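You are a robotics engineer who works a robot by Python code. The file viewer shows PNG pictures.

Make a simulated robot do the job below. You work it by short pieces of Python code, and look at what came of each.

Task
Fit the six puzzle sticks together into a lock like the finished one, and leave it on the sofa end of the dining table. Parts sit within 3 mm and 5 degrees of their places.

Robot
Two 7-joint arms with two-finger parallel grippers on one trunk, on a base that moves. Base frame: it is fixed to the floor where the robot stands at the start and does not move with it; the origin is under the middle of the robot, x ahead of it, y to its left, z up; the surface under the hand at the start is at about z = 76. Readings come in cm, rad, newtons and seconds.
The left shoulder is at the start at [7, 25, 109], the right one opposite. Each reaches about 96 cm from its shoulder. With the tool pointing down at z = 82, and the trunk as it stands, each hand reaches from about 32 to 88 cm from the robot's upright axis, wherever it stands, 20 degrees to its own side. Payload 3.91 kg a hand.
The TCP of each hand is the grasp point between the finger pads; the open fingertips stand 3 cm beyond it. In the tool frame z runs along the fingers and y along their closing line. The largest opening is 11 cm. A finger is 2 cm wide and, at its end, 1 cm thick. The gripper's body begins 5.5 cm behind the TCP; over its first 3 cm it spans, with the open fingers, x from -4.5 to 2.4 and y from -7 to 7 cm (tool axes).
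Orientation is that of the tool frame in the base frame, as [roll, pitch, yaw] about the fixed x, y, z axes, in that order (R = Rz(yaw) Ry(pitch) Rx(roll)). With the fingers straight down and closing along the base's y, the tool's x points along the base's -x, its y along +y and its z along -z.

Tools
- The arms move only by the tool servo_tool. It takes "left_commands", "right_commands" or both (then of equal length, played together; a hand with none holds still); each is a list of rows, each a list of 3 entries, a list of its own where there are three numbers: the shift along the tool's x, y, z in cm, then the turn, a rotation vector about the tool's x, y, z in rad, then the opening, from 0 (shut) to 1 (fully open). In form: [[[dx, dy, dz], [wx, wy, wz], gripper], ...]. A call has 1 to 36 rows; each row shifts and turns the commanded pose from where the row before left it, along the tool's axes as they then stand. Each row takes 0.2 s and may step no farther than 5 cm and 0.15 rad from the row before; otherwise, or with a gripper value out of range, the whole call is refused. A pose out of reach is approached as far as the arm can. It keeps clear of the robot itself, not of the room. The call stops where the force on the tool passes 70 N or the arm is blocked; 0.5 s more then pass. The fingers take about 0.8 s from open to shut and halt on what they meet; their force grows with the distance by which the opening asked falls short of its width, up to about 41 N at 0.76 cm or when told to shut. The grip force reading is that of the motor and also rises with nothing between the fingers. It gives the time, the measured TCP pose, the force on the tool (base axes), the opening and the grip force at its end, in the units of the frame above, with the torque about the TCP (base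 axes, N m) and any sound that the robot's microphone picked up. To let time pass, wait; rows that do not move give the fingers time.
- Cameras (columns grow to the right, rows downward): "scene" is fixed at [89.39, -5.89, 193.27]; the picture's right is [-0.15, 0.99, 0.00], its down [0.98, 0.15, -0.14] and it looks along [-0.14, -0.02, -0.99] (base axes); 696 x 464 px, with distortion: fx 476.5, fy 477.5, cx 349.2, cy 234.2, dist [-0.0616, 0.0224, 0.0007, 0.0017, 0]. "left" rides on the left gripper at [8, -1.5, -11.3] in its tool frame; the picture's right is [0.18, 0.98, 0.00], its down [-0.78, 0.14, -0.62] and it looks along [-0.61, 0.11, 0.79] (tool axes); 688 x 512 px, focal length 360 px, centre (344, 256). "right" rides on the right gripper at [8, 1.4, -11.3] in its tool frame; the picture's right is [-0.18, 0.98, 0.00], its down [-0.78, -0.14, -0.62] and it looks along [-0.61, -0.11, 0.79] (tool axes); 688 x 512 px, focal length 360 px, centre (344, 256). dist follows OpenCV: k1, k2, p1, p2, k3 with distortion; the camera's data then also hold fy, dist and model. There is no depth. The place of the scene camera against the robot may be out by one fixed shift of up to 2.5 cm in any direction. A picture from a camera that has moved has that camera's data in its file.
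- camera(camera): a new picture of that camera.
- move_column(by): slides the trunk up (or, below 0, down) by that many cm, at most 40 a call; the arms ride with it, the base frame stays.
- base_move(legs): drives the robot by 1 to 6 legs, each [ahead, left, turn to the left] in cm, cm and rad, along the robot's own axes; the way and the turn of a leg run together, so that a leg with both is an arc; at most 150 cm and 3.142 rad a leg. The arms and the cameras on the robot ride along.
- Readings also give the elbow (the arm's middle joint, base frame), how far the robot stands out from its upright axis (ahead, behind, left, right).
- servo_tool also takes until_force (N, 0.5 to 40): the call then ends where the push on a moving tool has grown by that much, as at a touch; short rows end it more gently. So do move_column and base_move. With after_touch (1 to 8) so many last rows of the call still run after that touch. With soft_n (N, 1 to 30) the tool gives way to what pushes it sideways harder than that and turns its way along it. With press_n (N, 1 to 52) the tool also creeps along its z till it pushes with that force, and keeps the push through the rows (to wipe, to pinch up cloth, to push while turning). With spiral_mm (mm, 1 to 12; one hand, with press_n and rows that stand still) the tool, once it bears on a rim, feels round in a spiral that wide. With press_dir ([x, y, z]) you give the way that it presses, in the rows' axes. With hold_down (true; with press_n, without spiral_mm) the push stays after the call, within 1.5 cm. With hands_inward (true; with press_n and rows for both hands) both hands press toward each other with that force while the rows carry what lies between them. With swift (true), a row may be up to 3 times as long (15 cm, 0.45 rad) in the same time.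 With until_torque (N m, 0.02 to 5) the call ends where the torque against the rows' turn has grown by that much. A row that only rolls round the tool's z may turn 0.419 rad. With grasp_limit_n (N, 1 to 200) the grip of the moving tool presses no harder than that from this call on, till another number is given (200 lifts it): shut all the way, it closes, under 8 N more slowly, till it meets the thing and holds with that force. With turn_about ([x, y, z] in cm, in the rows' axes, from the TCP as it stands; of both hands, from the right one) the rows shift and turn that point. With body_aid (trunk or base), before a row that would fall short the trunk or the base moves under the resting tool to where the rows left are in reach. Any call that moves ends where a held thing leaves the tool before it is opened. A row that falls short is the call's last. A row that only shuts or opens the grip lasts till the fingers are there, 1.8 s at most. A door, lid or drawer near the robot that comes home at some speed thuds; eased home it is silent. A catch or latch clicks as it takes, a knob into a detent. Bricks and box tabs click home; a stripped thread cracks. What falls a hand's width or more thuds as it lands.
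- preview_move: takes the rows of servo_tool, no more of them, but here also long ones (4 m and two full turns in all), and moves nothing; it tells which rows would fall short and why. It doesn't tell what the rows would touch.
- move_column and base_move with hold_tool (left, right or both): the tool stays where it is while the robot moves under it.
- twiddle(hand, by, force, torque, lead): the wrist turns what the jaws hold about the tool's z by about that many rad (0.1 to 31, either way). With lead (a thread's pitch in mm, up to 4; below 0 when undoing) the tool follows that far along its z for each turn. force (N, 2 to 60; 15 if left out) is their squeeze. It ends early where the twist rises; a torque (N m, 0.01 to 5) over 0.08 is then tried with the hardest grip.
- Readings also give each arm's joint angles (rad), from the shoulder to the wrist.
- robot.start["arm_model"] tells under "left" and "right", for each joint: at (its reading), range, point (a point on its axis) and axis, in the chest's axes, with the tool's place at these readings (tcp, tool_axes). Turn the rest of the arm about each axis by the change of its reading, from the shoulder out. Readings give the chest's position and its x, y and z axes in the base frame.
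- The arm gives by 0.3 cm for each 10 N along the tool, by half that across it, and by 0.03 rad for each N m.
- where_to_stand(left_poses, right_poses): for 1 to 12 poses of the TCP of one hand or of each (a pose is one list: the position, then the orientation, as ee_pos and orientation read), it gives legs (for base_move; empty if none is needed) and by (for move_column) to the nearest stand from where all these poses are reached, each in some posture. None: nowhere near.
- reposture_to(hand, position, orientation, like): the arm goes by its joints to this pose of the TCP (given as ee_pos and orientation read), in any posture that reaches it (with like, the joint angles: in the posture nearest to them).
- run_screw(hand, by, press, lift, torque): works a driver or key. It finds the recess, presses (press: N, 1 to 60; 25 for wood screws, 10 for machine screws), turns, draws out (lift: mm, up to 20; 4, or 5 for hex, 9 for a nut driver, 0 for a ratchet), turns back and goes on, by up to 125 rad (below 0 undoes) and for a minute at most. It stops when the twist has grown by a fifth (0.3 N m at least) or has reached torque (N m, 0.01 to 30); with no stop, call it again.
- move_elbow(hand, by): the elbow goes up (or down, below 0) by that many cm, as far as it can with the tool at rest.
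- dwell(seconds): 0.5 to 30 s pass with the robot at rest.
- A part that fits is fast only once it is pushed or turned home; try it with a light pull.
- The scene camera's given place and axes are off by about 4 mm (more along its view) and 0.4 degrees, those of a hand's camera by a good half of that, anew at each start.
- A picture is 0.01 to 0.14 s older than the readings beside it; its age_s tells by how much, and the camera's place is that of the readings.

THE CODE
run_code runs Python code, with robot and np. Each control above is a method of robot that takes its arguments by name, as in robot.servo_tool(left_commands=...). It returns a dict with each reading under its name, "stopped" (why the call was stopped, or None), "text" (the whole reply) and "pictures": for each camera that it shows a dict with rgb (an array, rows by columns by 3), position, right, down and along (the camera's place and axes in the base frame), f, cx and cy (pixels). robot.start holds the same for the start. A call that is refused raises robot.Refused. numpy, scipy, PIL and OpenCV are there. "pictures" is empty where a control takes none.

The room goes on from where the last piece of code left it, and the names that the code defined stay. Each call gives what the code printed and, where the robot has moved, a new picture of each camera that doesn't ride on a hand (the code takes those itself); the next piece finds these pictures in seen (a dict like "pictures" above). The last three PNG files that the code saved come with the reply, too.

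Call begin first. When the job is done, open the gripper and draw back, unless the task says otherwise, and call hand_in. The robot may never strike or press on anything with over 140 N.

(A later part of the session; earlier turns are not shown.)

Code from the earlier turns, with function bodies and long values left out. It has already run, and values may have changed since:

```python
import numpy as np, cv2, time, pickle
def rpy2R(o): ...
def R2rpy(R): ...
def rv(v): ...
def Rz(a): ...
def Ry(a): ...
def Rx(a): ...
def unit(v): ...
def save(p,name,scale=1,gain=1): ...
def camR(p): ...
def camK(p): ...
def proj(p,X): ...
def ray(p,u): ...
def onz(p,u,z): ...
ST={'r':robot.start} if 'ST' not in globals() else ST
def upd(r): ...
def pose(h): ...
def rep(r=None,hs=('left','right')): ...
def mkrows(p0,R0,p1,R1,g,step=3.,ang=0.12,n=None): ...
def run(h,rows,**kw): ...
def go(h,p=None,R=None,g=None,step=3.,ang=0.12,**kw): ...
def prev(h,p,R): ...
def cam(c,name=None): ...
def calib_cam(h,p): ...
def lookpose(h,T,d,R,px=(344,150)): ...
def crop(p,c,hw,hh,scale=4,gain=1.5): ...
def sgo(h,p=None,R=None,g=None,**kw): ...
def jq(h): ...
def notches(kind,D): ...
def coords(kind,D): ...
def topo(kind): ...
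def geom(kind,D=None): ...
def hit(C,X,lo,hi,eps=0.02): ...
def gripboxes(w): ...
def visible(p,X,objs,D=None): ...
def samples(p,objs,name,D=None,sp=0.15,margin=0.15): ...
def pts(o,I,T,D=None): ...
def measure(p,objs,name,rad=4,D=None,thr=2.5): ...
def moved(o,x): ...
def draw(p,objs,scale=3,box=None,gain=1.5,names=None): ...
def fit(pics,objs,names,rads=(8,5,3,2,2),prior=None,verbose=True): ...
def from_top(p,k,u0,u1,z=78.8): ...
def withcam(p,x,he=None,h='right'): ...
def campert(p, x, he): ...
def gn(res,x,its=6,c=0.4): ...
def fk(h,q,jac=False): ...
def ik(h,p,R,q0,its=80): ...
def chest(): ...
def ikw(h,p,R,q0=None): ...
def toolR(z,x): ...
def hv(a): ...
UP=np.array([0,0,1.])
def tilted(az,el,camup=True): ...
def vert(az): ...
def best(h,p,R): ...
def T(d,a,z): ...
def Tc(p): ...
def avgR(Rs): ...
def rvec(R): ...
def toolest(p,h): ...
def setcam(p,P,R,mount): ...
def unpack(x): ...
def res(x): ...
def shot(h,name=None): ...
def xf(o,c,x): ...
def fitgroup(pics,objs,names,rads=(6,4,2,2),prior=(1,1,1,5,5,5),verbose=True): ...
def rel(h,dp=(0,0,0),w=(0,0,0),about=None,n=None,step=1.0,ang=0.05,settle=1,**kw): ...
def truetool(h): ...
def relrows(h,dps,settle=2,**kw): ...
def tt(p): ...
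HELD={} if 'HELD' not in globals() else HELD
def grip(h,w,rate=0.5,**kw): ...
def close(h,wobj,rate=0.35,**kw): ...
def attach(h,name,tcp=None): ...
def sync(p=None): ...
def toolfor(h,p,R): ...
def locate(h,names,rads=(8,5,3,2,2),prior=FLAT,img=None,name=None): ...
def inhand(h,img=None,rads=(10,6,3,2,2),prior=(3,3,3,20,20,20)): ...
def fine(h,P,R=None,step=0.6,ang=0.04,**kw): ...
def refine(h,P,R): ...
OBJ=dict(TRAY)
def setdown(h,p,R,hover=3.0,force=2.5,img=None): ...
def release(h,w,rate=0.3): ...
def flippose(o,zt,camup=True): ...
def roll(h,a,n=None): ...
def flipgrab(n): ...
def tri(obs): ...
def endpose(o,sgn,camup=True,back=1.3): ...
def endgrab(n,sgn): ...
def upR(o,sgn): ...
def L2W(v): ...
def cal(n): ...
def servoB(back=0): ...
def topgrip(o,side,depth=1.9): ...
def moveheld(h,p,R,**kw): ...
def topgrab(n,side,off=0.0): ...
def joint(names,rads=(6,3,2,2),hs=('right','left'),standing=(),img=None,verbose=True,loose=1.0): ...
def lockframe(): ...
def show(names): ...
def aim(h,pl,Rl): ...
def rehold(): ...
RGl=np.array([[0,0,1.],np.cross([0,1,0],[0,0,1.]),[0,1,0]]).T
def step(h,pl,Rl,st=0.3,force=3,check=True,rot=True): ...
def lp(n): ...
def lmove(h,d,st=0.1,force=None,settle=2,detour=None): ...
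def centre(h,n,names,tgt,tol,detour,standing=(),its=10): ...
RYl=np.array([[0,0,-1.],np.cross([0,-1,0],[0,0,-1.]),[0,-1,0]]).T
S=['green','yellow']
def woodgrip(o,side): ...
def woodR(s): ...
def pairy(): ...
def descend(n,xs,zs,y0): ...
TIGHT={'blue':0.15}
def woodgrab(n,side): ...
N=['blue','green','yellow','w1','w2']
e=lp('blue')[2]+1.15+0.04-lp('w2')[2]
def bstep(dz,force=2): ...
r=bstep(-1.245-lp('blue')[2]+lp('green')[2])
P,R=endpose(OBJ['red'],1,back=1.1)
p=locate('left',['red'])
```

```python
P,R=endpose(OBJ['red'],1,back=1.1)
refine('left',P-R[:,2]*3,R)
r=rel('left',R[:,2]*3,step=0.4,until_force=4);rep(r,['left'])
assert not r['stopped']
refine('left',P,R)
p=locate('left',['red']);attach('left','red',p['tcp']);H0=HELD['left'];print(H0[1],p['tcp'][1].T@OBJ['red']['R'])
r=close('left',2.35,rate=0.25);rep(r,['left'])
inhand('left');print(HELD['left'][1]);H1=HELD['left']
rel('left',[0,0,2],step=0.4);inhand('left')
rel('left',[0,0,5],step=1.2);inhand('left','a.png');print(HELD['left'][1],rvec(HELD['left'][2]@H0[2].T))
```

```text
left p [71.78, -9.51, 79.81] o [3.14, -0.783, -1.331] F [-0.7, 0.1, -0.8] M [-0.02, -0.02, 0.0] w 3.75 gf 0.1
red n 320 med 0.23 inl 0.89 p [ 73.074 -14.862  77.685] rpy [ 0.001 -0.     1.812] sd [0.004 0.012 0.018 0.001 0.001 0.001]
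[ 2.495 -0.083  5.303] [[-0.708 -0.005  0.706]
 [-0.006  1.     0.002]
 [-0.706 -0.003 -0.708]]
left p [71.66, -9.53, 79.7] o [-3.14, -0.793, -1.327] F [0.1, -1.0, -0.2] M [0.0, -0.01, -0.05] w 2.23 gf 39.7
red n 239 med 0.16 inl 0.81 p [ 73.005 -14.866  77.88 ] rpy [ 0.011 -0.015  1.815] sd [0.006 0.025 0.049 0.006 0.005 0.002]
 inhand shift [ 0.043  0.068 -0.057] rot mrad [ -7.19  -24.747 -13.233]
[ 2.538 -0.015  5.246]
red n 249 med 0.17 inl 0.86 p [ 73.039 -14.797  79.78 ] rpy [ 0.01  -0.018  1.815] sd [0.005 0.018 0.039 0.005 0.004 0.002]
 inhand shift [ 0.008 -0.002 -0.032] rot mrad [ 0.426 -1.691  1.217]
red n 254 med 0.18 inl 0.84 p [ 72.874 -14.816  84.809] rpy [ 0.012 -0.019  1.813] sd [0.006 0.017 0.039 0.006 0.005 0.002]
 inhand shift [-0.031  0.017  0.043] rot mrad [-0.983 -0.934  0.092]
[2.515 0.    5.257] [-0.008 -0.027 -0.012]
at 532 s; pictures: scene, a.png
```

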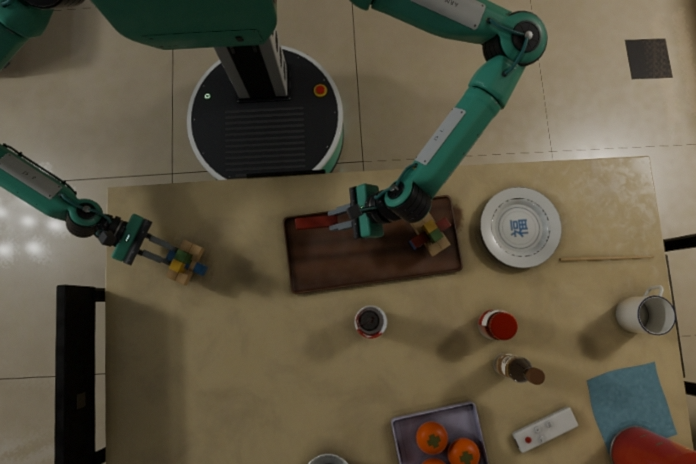

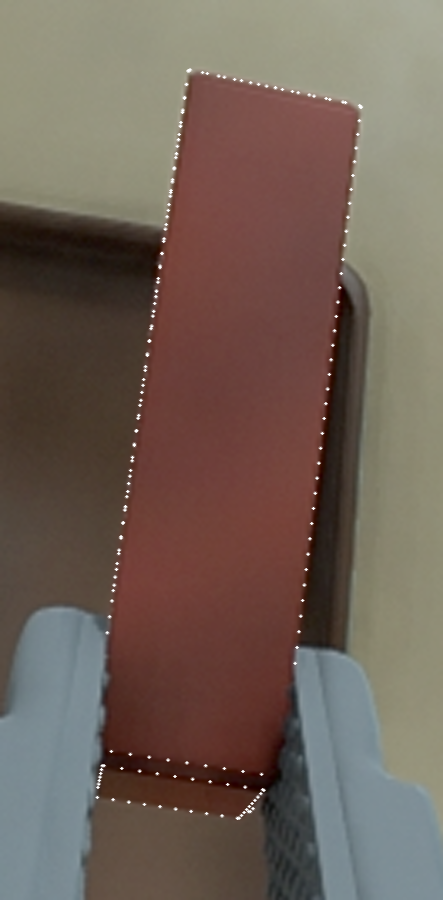

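```python
RKl=np.diag([-1.,-1,1]);P0_,R0_=lockframe()
P,R=toolfor('left',P0_+R0_@[-14,-9,4],R0_@RKl);sgo('left',P,R,step=1.5,ang=0.08)
P,R=toolfor('left',P0_+R0_@[-2,-8.5,1.2],R0_@RKl);print(ikw('left',P,R));fine('left',P,R,step=1.0)
N=['blue','green','yellow','w1','w2','red']
joint(N,rads=(8,5,3,2,2),standing=S,img=True,loose=3);show(N);print(jq('left'))
```

```text
(array([ 1.104,  0.515, -1.379,  1.579, -1.24 ,  1.125, -1.192]), np.float64(3.30579424635876e-16), np.float64(0.8817248898939827), array([57.216,  4.545, 99.299]))
r/blue 120 0.88; r/green 154 0.68; r/yellow 88 1.00; r/w1 93 1.00; r/w2 261 0.85; r/red 288 0.77; l/blue 161 0.90; l/green 136 0.75; l/yellow 81 0.96; l/w1 296 0.96; l/w2 114 0.83; l/red 249 0.90; 
  blue [ 0.     0.    -1.254] mrad [-2.6 -5.4 -0. ]
  green [-0.008 -1.167 -0.007] mrad [-0.3 -1.7 -8.3]
  yellow [-0.003  1.205 -0.003] mrad [-1.4 -0.6 -5.4]
  w1 [-1.209  0.021 -0.111] mrad [ 3.6 -7.5 -5.8]
  w2 [ 1.21   0.015 -0.099] mrad [ 3.2 -6.7 -0.2]
  red [-2.054 -8.504  1.182] mrad [  3.4 -28.1   0.8]
[ 1.114  0.522 -1.386  1.588 -1.223  1.121 -1.194]
at 538 s; pictures: scene, a.png, b.png
```

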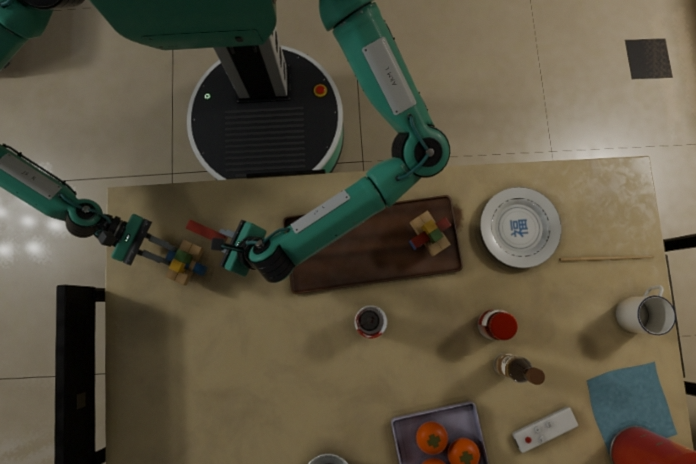

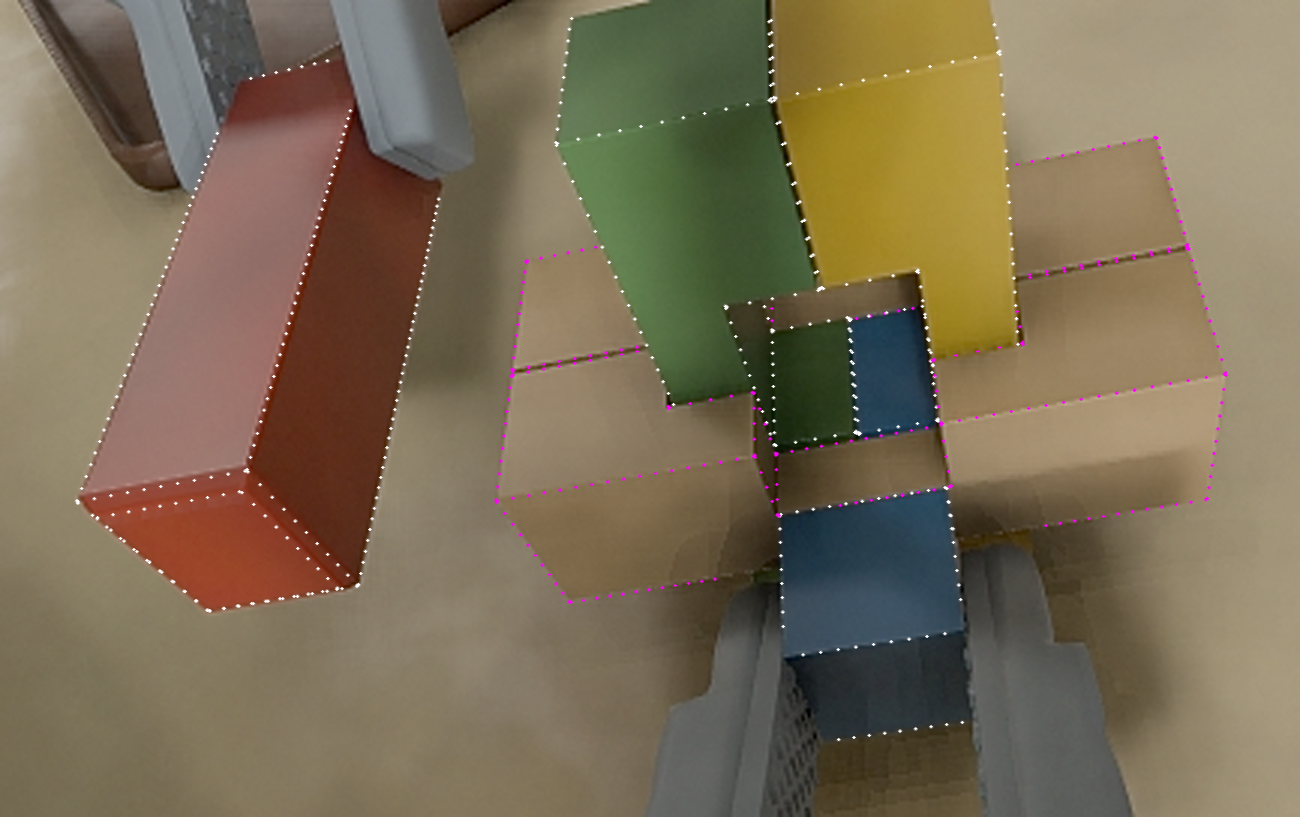

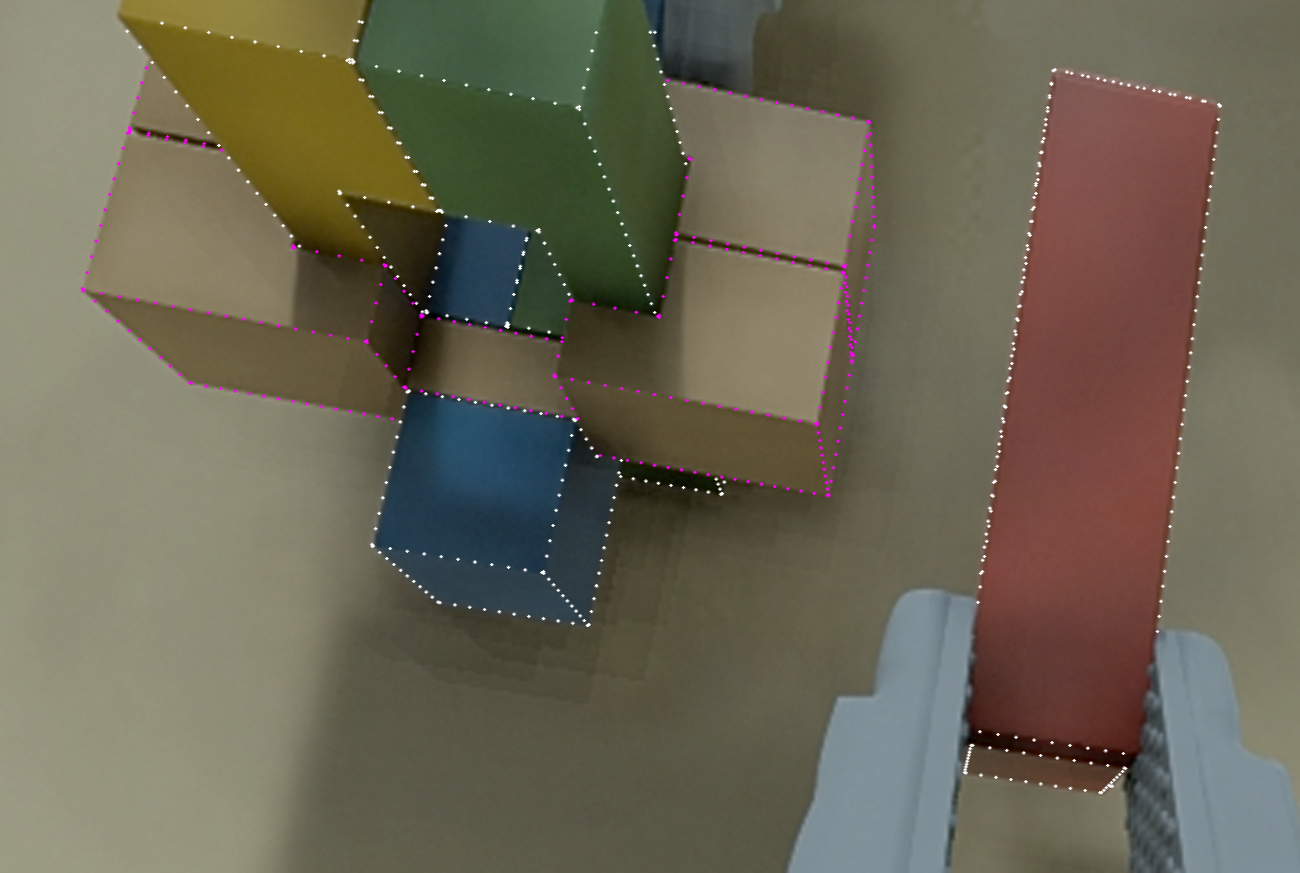

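```python
attach('left','red',ST['q']['left']['tcp']);print(HELD['left'][1],rvec(HELD['left'][2]@H0[2].T))
step('left',[-2,-8.5,1.2],RKl,force=None);joint(N,standing=S,loose=2);show(['red'])
attach('left','red',ST['q']['left']['tcp']);TIGHT['red']=0.1
lmove('left',[-9.5,0,0.5],1.0);lmove('left',[0,8.5,0],1.0)
joint(N,standing=S);show(['red'])
step('left',[-9.5,0.018,1.4],RKl);joint(N,standing=S);show(['red'])
step('left',[-7.8,0.018,1.25],RKl,st=0.2);joint(N,standing=S,img=True);show(N)
```

```text
[2.446 0.019 5.379] [-0.003 -0.01  -0.01 ]
F [-0.3, -0.1, -0.5] [0.1, -0.1, 0.3]
r/blue 120 0.91; r/green 153 0.67; r/yellow 88 1.00; r/w1 91 0.97; r/w2 258 0.86; r/red 285 0.80; l/blue 160 0.90; l/green 137 0.77; l/yellow 84 0.95; l/w1 288 0.98; l/w2 116 0.91; l/red 244 0.89; 
  red [-1.969 -8.483  1.19 ] mrad [-0.1  0.2  1.9]
r/blue 113 0.91; r/green 148 0.80; r/yellow 66 0.98; r/w1 88 0.91; r/w2 241 0.89; l/blue 59 0.53; l/green 7 1.00; l/yellow 21 0.90; l/w1 39 1.00; l/red 246 0.68; 
  red [-11.443  -0.009   1.751] mrad [ 4.4  4.5 -1.9]
F [-0.1, 0.7, -1.2] [0.4, -0.1, 0.1]
r/blue 113 0.94; r/green 146 0.72; r/yellow 80 1.00; r/w1 85 0.91; r/w2 252 0.93; l/blue 76 0.57; l/green 7 0.71; l/yellow 22 0.91; l/w1 132 0.97; l/red 248 0.71; 
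  red [-9.603 -0.003  1.381] mrad [-6.6 -0.3 -2.3]
F [0.9, 0.5, -0.7] [0.8, 0.9, 0.5]
r/blue 112 0.92; r/green 146 0.70; r/yellow 82 1.00; r/w1 85 0.91; r/w2 267 0.93; l/blue 23 0.91; l/green 49 0.84; l/yellow 29 0.86; l/w1 187 0.94; l/w2 13 1.00; l/red 246 0.78; 
  blue [ 0.     0.    -1.248] mrad [-1.3 -4.5 -0. ]
  green [ 0.058 -1.169  0.03 ] mrad [-0.6 -1.7 -8.2]
  yellow [-0.044  1.174 -0.009] mrad [0.1 0.3 4.5]
  w1 [-1.172  0.006 -0.119] mrad [11.6 -6.2  0.8]
  w2 [ 1.2    0.005 -0.122] mrad [  4.2 -17.5  -2.7]
  red [-7.722  0.023  1.206] mrad [ 4.3 -4.3 -0.2]
at 548 s; pictures: scene, a.png, b.png
```

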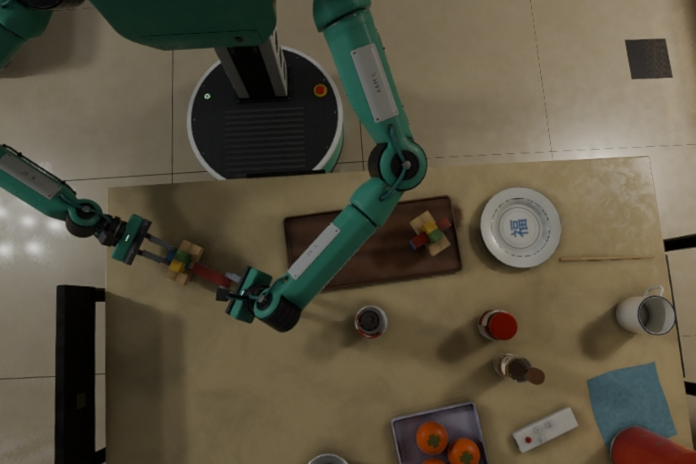

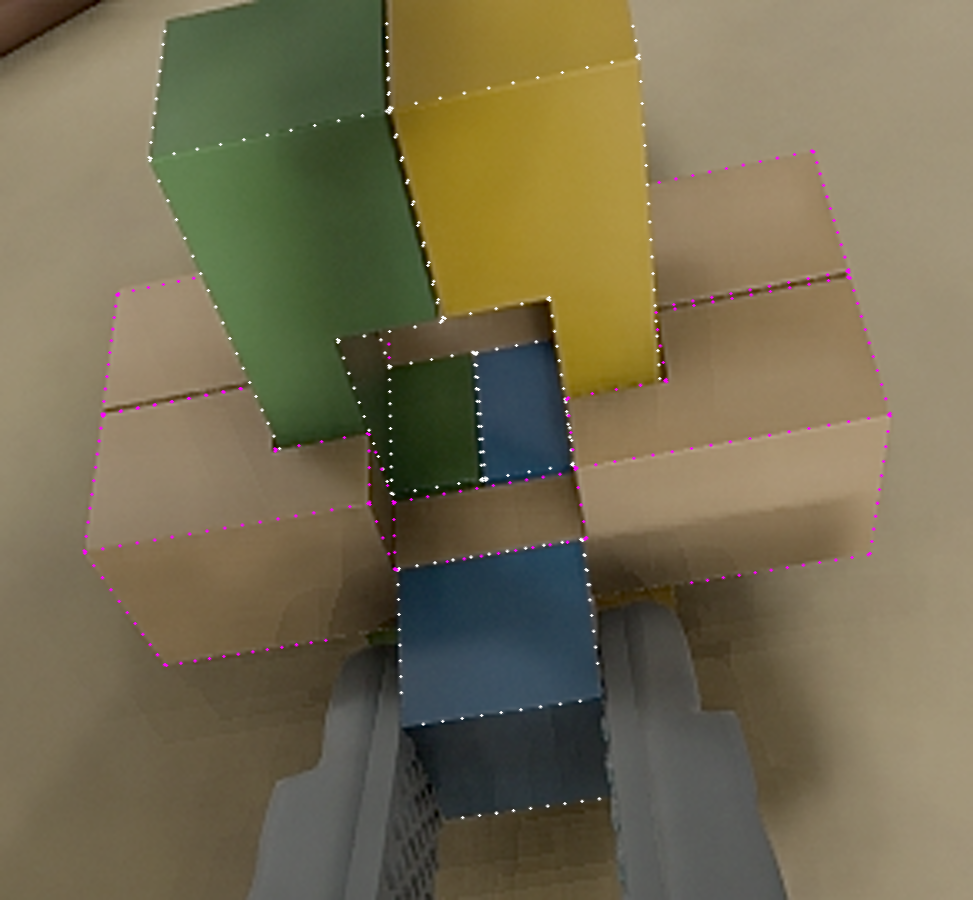

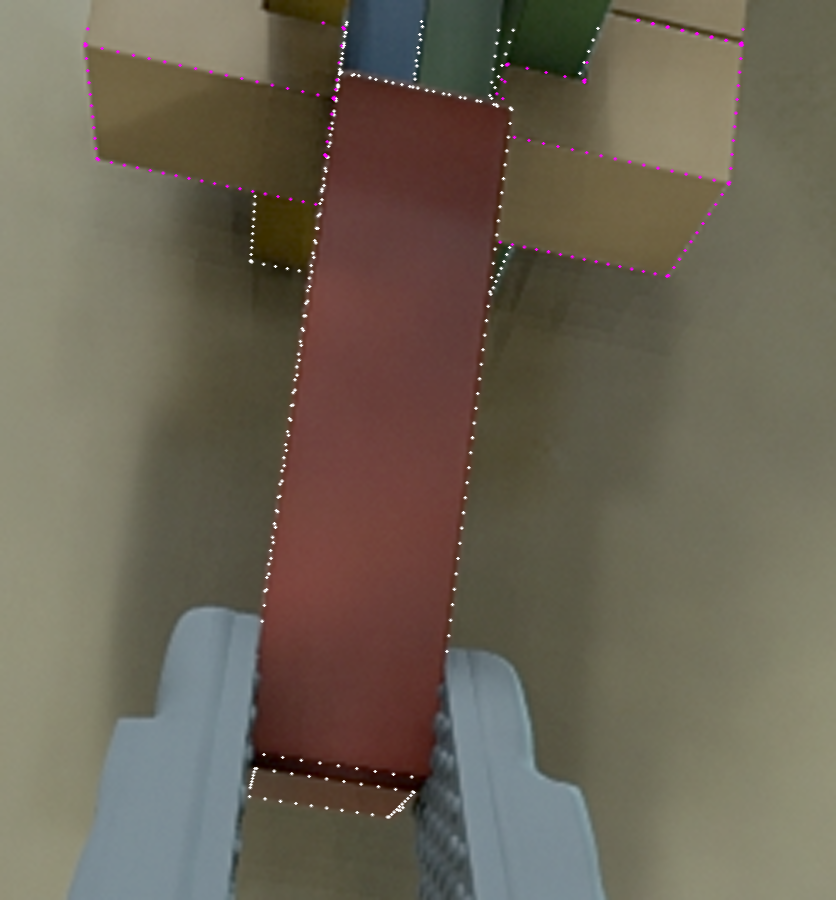

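```python
NOM={'green':([0,-1.175,0],RGl),'yellow':([0,1.195,0],RYl),'w1':([-1.205,0.015,-0.1],woodR(-1)),'w2':([1.205,0.015,-0.1],woodR(1))}
def renom():
    P,R=lockframe()
    for n,(p_,R_) in NOM.items(): OBJ[n]=dict(k=OBJ[n]['k'],p=P+R@np.array(p_),R=R@R_)
def keystep(xt,force=3):
    e=np.array([xt,0.012,1.195])-lp('red');e[1:]*=0.5
    r=lmove('left',e,0.12,force=force);renom();joint(N,rads=(4,2,2),standing=S,verbose=False)
    print('key',lp('red'),'G',lp('green'),'Y',lp('yellow'),'w1',lp('w1'),'F',r['left_ft_force'],r['right_ft_force'])
    return not r['stopped'] and abs(lp('red')[0]-xt)<0.25
for xt in(-7.0,-6.3,-5.6,-4.8):
    if not keystep(xt): break
joint(N,standing=S,img=True);show(N)
```

```text
key [-6.982 -0.004  1.317] G [ 0.014 -1.193  0.008] Y [-0.056  1.182 -0.003] w1 [-1.219  0.    -0.134] F [-0.9, 0.4, 0.5] [-0.6, -0.1, 0.1]
key [-6.361  0.062  1.161] G [-0.006 -1.196 -0.012] Y [-0.041  1.185  0.009] w1 [-1.208  0.016 -0.124] F [0.6, 0.1, -0.4] [0.4, 0.4, 0.5]
key [-5.587  0.034  1.128] G [-0.035 -1.209  0.002] Y [-0.046  1.183  0.009] w1 [-1.206 -0.005 -0.116] F [0.8, 0.0, -1.0] [-0.7, -0.1, -0.1]
key [-4.733  0.026  1.16 ] G [ 0.007 -1.198  0.01 ] Y [-0.033  1.186  0.02 ] w1 [-1.183 -0.003 -0.105] F [0.0, 0.3, 0.1] [-0.1, 0.2, -0.7]
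r/blue 102 0.93; r/green 120 0.70; r/yellow 88 0.99; r/w1 80 0.90; r/w2 261 0.92; r/red 54 0.67; l/green 74 0.95; l/yellow 70 0.91; l/w1 211 0.93; l/w2 57 0.86; l/red 198 0.71; 
  blue [ 0.    0.   -1.23] mrad [-1.4 -4.2 -0. ]
  green [-0.002 -1.199  0.013] mrad [ -1.8  -0.9 -13.4]
  yellow [-0.036  1.186  0.018] mrad [-0.  -1.1 -0.6]
  w1 [-1.186 -0.002 -0.108] mrad [10.4 -3.7  1.9]
  w2 [ 1.198  0.004 -0.11 ] mrad [  3.8 -19.1  -2.4]
  red [-4.737  0.027  1.157] mrad [ 3.2 -2.2 -1.2]
at 555 s; pictures: scene, a.png, b.png
```

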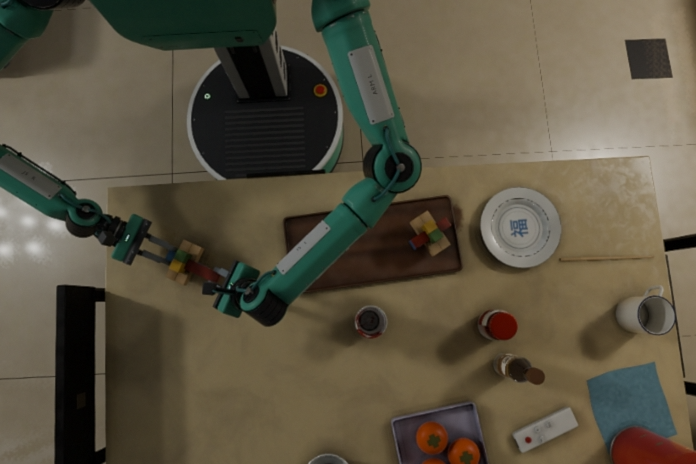

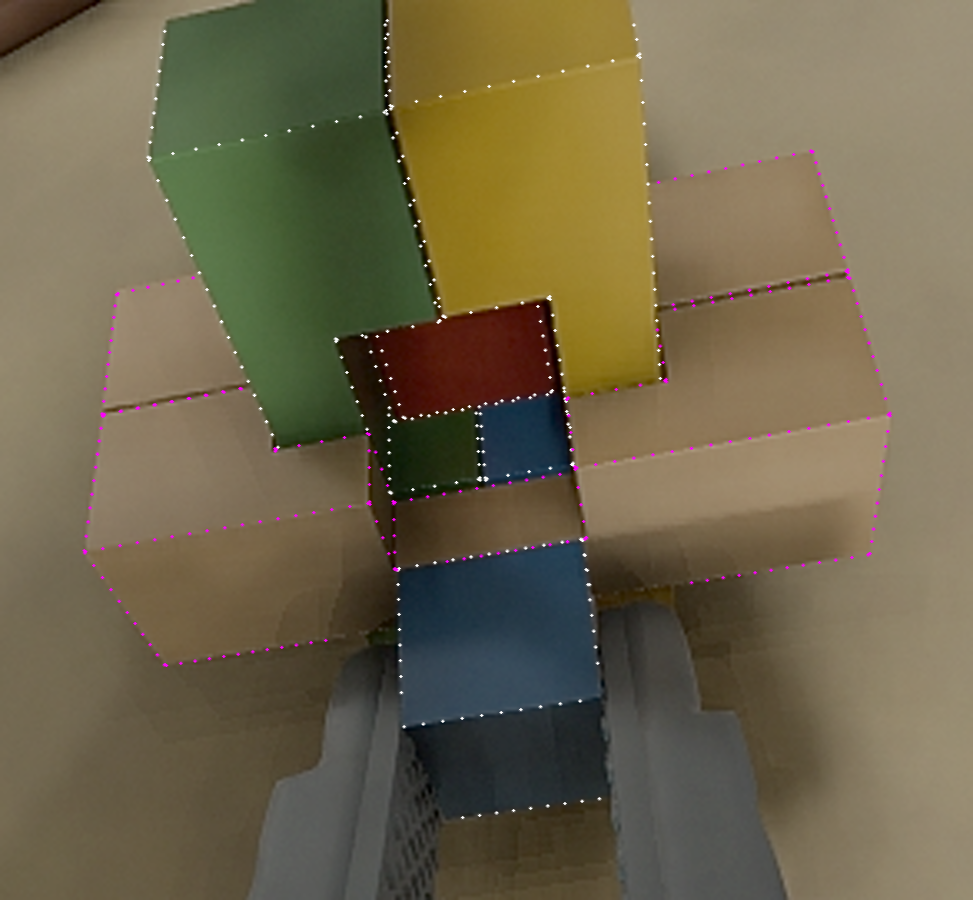

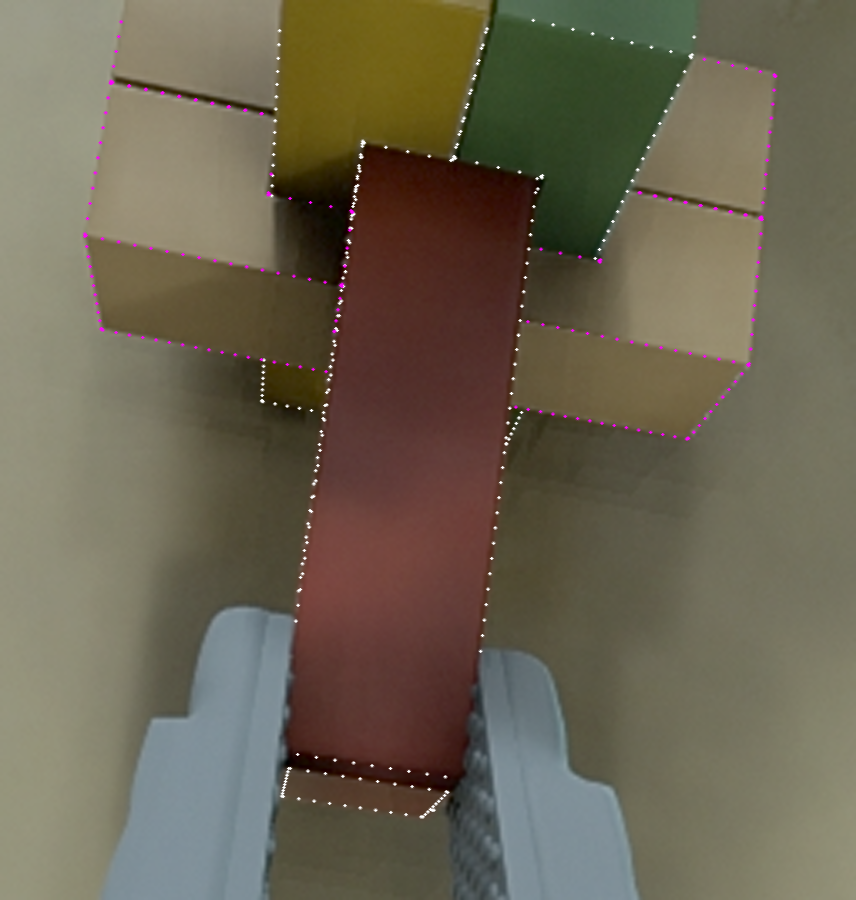

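```python
for xt in(-3.9,-3.0,-2.1,-1.2,-0.5,-0.02):
    if not keystep(xt): break
renom();joint(N,standing=S,img=True);show(N);rep()
```

```text
key [-3.91   0.016  1.228] G [ 0.021 -1.182  0.007] Y [0.062 1.2   0.024] w1 [-1.163 -0.011 -0.131] F [0.2, 0.0, -1.9] [0.3, 0.2, -1.1]
key [-3.073  0.003  1.248] G [ 0.008 -1.179  0.011] Y [0.053 1.19  0.015] w1 [-1.178  0.033 -0.118] F [-0.3, -1.2, -1.2] [0.1, -0.4, -0.1]
key [-2.061  0.057  1.166] G [ 0.05  -1.139  0.016] Y [0.069 1.224 0.01 ] w1 [-1.162  0.028 -0.122] F [-0.5, 0.0, -1.3] [-0.3, -0.5, -0.5]
key [-1.212  0.015  1.284] G [ 0.071 -1.194  0.029] Y [ 0.07   1.212 -0.01 ] w1 [-1.212  0.025 -0.098] F [0.2, 0.2, -1.5] [0.2, -1.3, 0.0]
key [-0.472  0.028  1.247] G [ 0.102 -1.162  0.021] Y [0.068 1.213 0.012] w1 [-1.164  0.016 -0.119] F [-0.7, 0.6, -1.0] [-0.4, -0.8, 0.2]
key [0.019 0.033 1.18 ] G [ 0.045 -1.161 -0.006] Y [0.056 1.25  0.007] w1 [-1.171  0.037 -0.119] F [-0.1, 0.8, -0.1] [-0.2, -0.5, -0.3]
r/blue 38 0.79; r/green 89 0.54; r/yellow 86 0.99; r/w1 77 0.97; r/w2 196 0.92; r/red 181 0.56; l/blue 46 0.98; l/green 113 0.65; l/yellow 119 0.94; l/w1 159 0.98; l/w2 78 0.87; l/red 151 0.71; 
  blue [ 0.     0.    -1.251] mrad [-2.4 -3.6 -0. ]
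  green [ 0.026 -1.153  0.006] mrad [-2.6 -0.9  1.6]
  yellow [0.056 1.248 0.003] mrad [ 0.6 -0.   4.2]
  w1 [-1.166  0.035 -0.127] mrad [ 9.7 -2.9 -0.8]
  w2 [ 1.21   0.041 -0.109] mrad [ 1.5 -9.2  2.9]
  red [0.027 0.028 1.163] mrad [ 3.8 -4.8 -1. ]
left p [87.93, -38.99, 83.95] o [-3.128, -0.797, -1.844] F [-0.1, 0.8, -0.1] M [0.05, 0.03, -0.02] w 2.23 gf 40.4
right p [84.91, -50.19, 80.06] o [3.132, -1.131, 1.323] F [-0.2, -0.5, -0.3] M [-0.02, -0.01, -0.02] w 2.24 gf 40.1
at 568 s; pictures: scene, a.png, b.png
```

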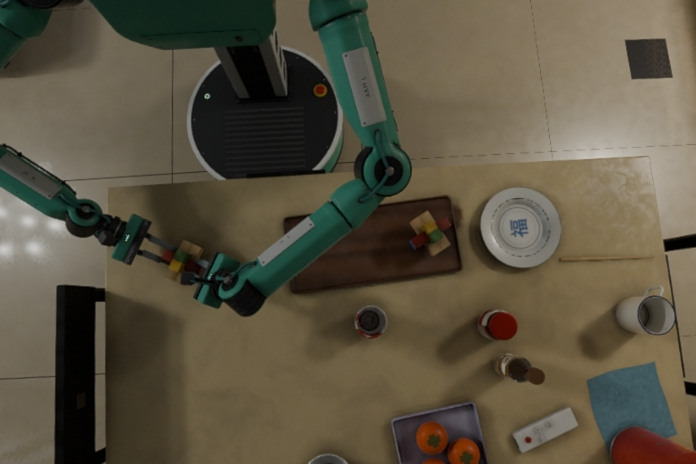

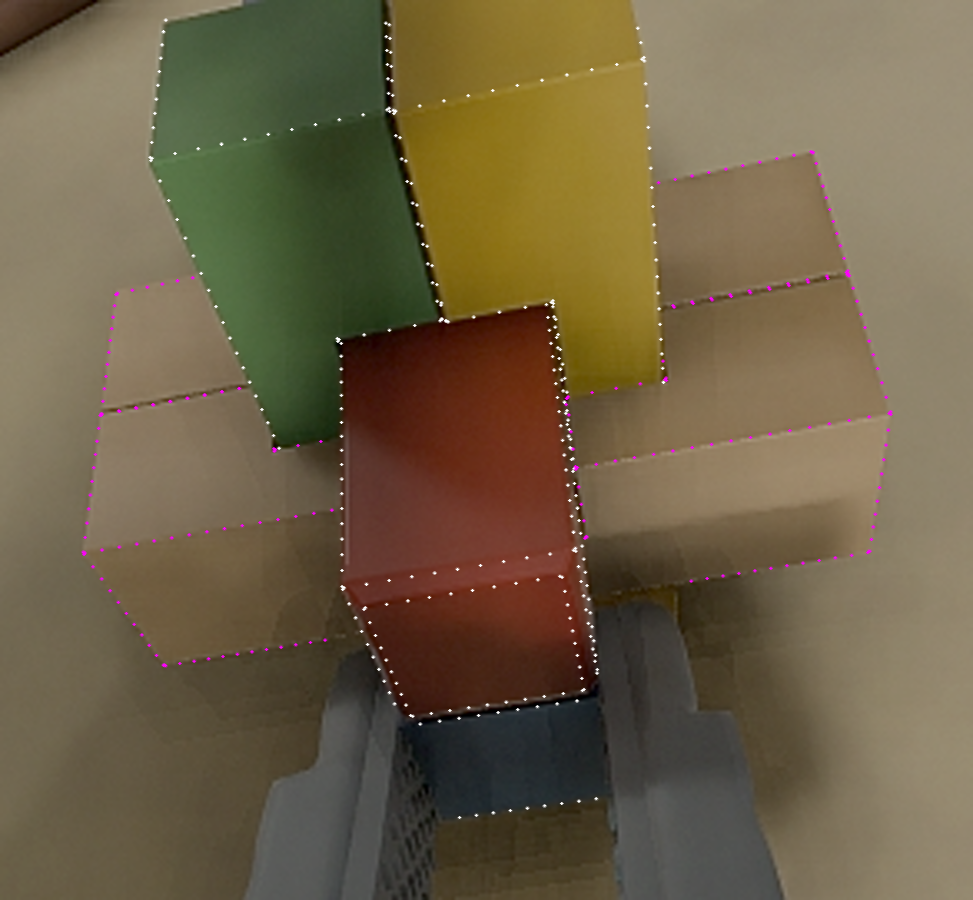

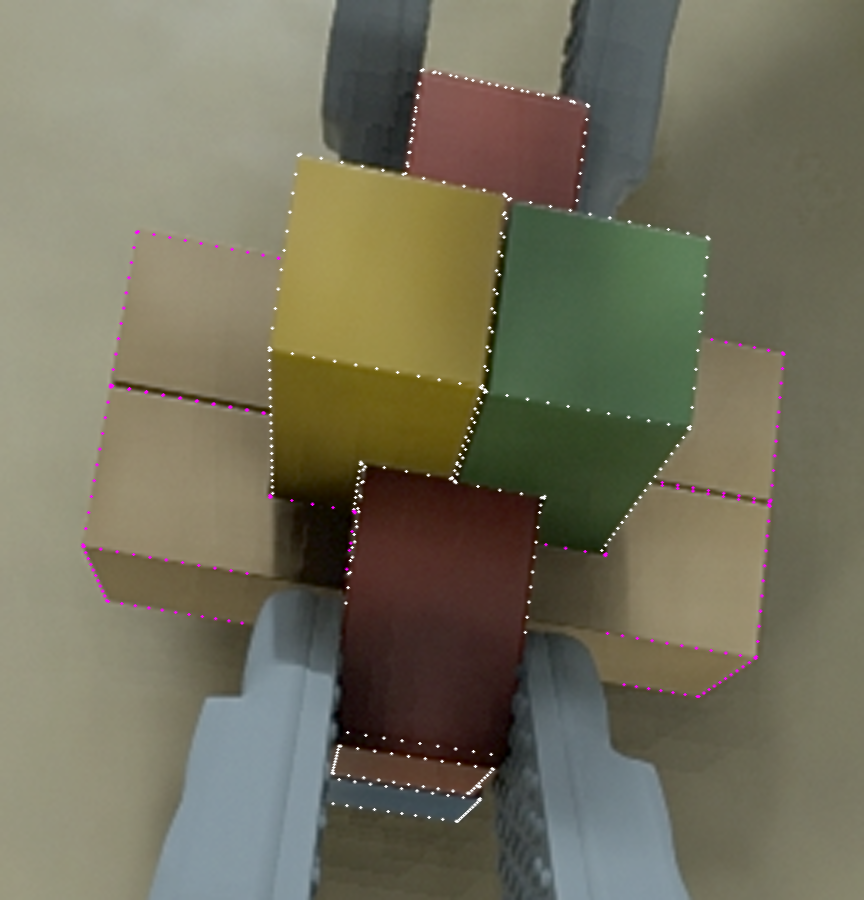

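```python
release('left',4.2,0.2)
P,R=pose('left');rel('left',-R[:,2]*3+[0,0,0.5],step=0.5)
release('right',4.2,0.2)
upd(robot.dwell(seconds=1.0))
P,R=pose('right');rel('right',-R[:,2]*4,step=0.5)
rel('left',[0,0,2],step=0.5)
joint(N,standing=S,img=True);show(N);rep()
```

```text
r/blue 75 0.92; r/green 100 0.78; r/yellow 102 1.00; r/w1 83 0.95; r/w2 213 0.96; r/red 192 0.75; l/blue 68 0.99; l/green 116 0.92; l/yellow 119 0.97; l/w1 164 1.00; l/w2 83 0.87; l/red 193 0.73; 
  blue [ 0.     0.    -1.216] mrad [-1.4  1.9  0. ]
  green [ 0.013 -1.132  0.013] mrad [-3.2 -0.1 -1.1]
  yellow [0.067 1.24  0.008] mrad [-0.1  1.6  0.9]
  w1 [-1.162  0.037 -0.125] mrad [ 7.   3.3 -4.2]
  w2 [ 1.187  0.03  -0.128] mrad [ 4.7 -4.5 -6.6]
  red [0.046 0.073 1.071] mrad [ -4.1 -23.6  -6.7]
left p [88.4, -37.1, 88.67] o [-3.13, -0.79, -1.844] F [-0.4, 0.0, 0.1] M [0.0, -0.02, 0.03] w 4.25 gf 0.0
right p [83.96, -53.46, 81.79] o [3.128, -1.126, 1.325] F [-1.4, 0.5, 0.0] M [0.02, -0.01, 0.0] w 4.17 gf 0.0
at 580 s; pictures: scene, a.png, b.png
```

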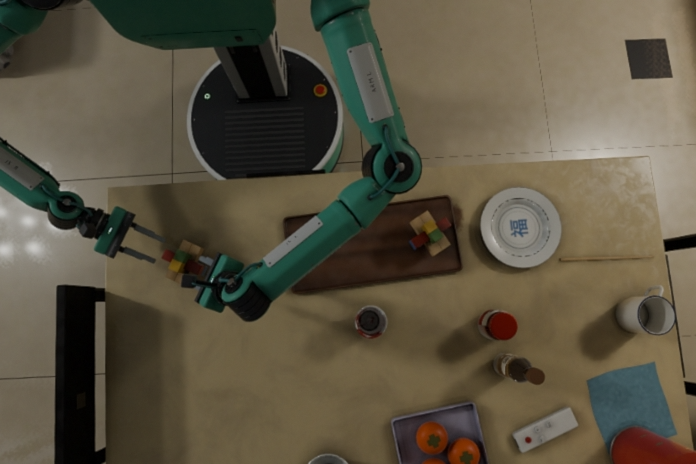

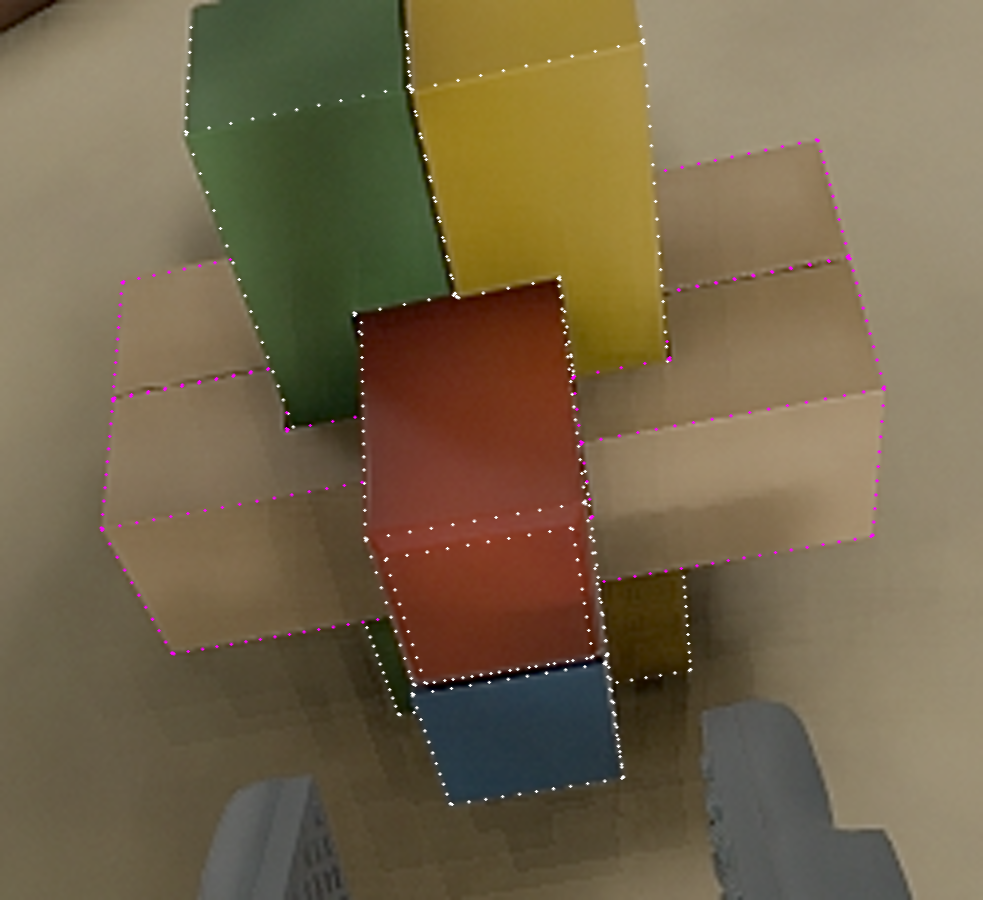

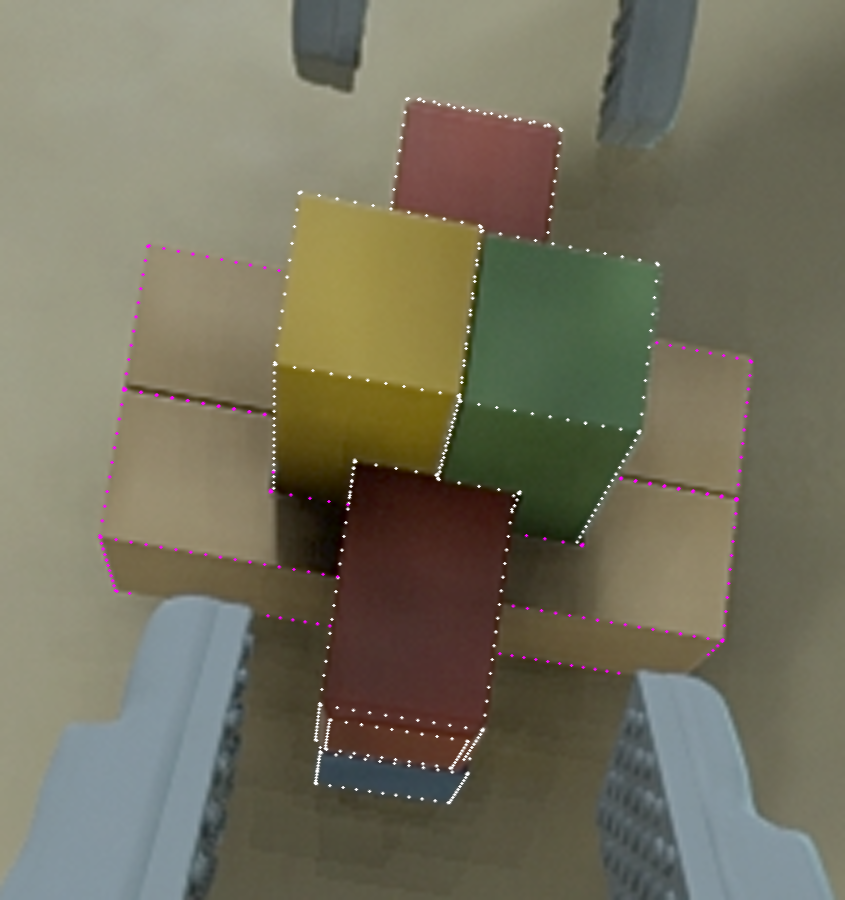

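```python
P,R=pose('right');rel('right',-R[:,2]*4+[0,0,3],step=1.0)
sgo('right',pose('right')[0]+[-6,-2,16])
rel('left',[0,0,10],step=1.5)
P0_,R0_=lockframe()
R=tilted(-0.45,0.75);P=lookpose('left',P0_,24,R);print(Tc(P),ikw('left',P,R)[:3])
sgo('left',P+[0,0,8],R);sgo('left',P,R,step=1.5)
p=shot('left','final1');ob,c,x=fitgroup([p],OBJ,N);OBJ.update(ob)
OBJ.update(fit([p],OBJ,N,rads=(3,2,2),prior=[10,10,10,50,50,50]));show(N)
save(draw(p,OBJ,None,names=N),'a.png')
# the finished lock
NOM2=dict(NOM,blue=([0,0,-1.25],np.diag([-1.,-1,1])),red=([0,0,1.15],RKl))
s7=cal('s7');ty=onz(s7,(150,180),86.1);tg=onz(s7,(112,150),86.1);Y=unit(ty-tg);print(ty,tg)
Rm=np.array([np.cross(Y,UP),Y,UP]).T;Pm=(ty+tg)/2-[0,0,4.8]
FM={n:dict(k=OBJ[n]['k'],p=Pm+Rm@np.array(a),R=Rm@b) for n,(a,b) in NOM2.items()}
pp=[s7,cal('l1'),cal('s3')]
FM,c,x=fitgroup(pp,FM,list(FM),rads=(10,8,5,3,2,2))
save(np.hstack([cv2.resize(draw(q,FM,4,box=b),(600,600)) for q,b in((s7,[50,30,250,230]),(cal('l1'),[508,105,688,285]))]),'b.png')
```

```text
[14.914 26.955 88.778] (array([ 1.245,  0.42 , -1.622,  2.07 , -2.663,  1.157,  1.179]), np.float64(3.3484127379014395e-16), np.float64(0.19934698575774945))
grp n 835 med 0.26 inl 0.82 x [ 0.014 -0.084 -0.069  1.959 -5.701 -5.154] sd [0.009 0.008 0.023 1.855 2.345 1.186]
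blue n 75 med 0.08 inl 0.85 p [ 86.425 -44.504  79.501] rpy [ 0.001 -0.009  1.309] sd [0.028 0.027 0.075 0.013 0.01  0.006]
green n 140 med 0.22 inl 0.88 p [ 85.349 -44.223  80.769] rpy [-0.008 -1.553  2.888] sd [0.047 0.037 0.062 0.008 0.009 0.009]
yellow n 96 med 0.17 inl 0.86 p [ 87.575 -44.866  80.719] rpy [-1.215  1.561  1.67 ] sd [0.063 0.037 0.067 0.007 0.009 0.009]
w1 n 211 med 0.21 inl 0.90 p [ 86.799 -43.396  80.547] rpy [ 1.581 -0.009 -0.269] sd [0.022 0.013 0.052 0.006 0.006 0.002]
w2 n 113 med 0.21 inl 0.87 p [ 86.15  -45.672  80.622] rpy [1.576 0.003 2.868] sd [0.02  0.032 0.083 0.013 0.009 0.004]
red n 217 med 0.21 inl 0.84 p [ 86.463 -44.526  81.898] rpy [0.02  0.014 1.304] sd [0.02  0.013 0.04  0.01  0.008 0.005]
  blue [ 0.     0.    -1.299] mrad [-1.4  8.5  0. ]
  green [ 0.007 -1.112 -0.031] mrad [17.4  0.1  0.1]
  yellow [ 0.052  1.204 -0.081] mrad [-3.3  8.8  5.2]
  w1 [-1.167  0.074 -0.253] mrad [ 9.1 10.2 -6.8]
  w2 [ 1.2    0.036 -0.178] mrad [  3.4  -4.8 -11.7]
  red [0.012 0.042 1.098] mrad [-19.9 -14.1  -5. ]
[70.648 10.587 86.1  ] [72.179 12.34  86.1  ]
grp n 1133 med 0.46 inl 0.59 x [ -0.325  -0.057   0.288 118.645 112.368 -26.544] sd [0.006 0.011 0.013 2.667 2.157 1.993]
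at 590 s; pictures: scene, a.png, b.png
```

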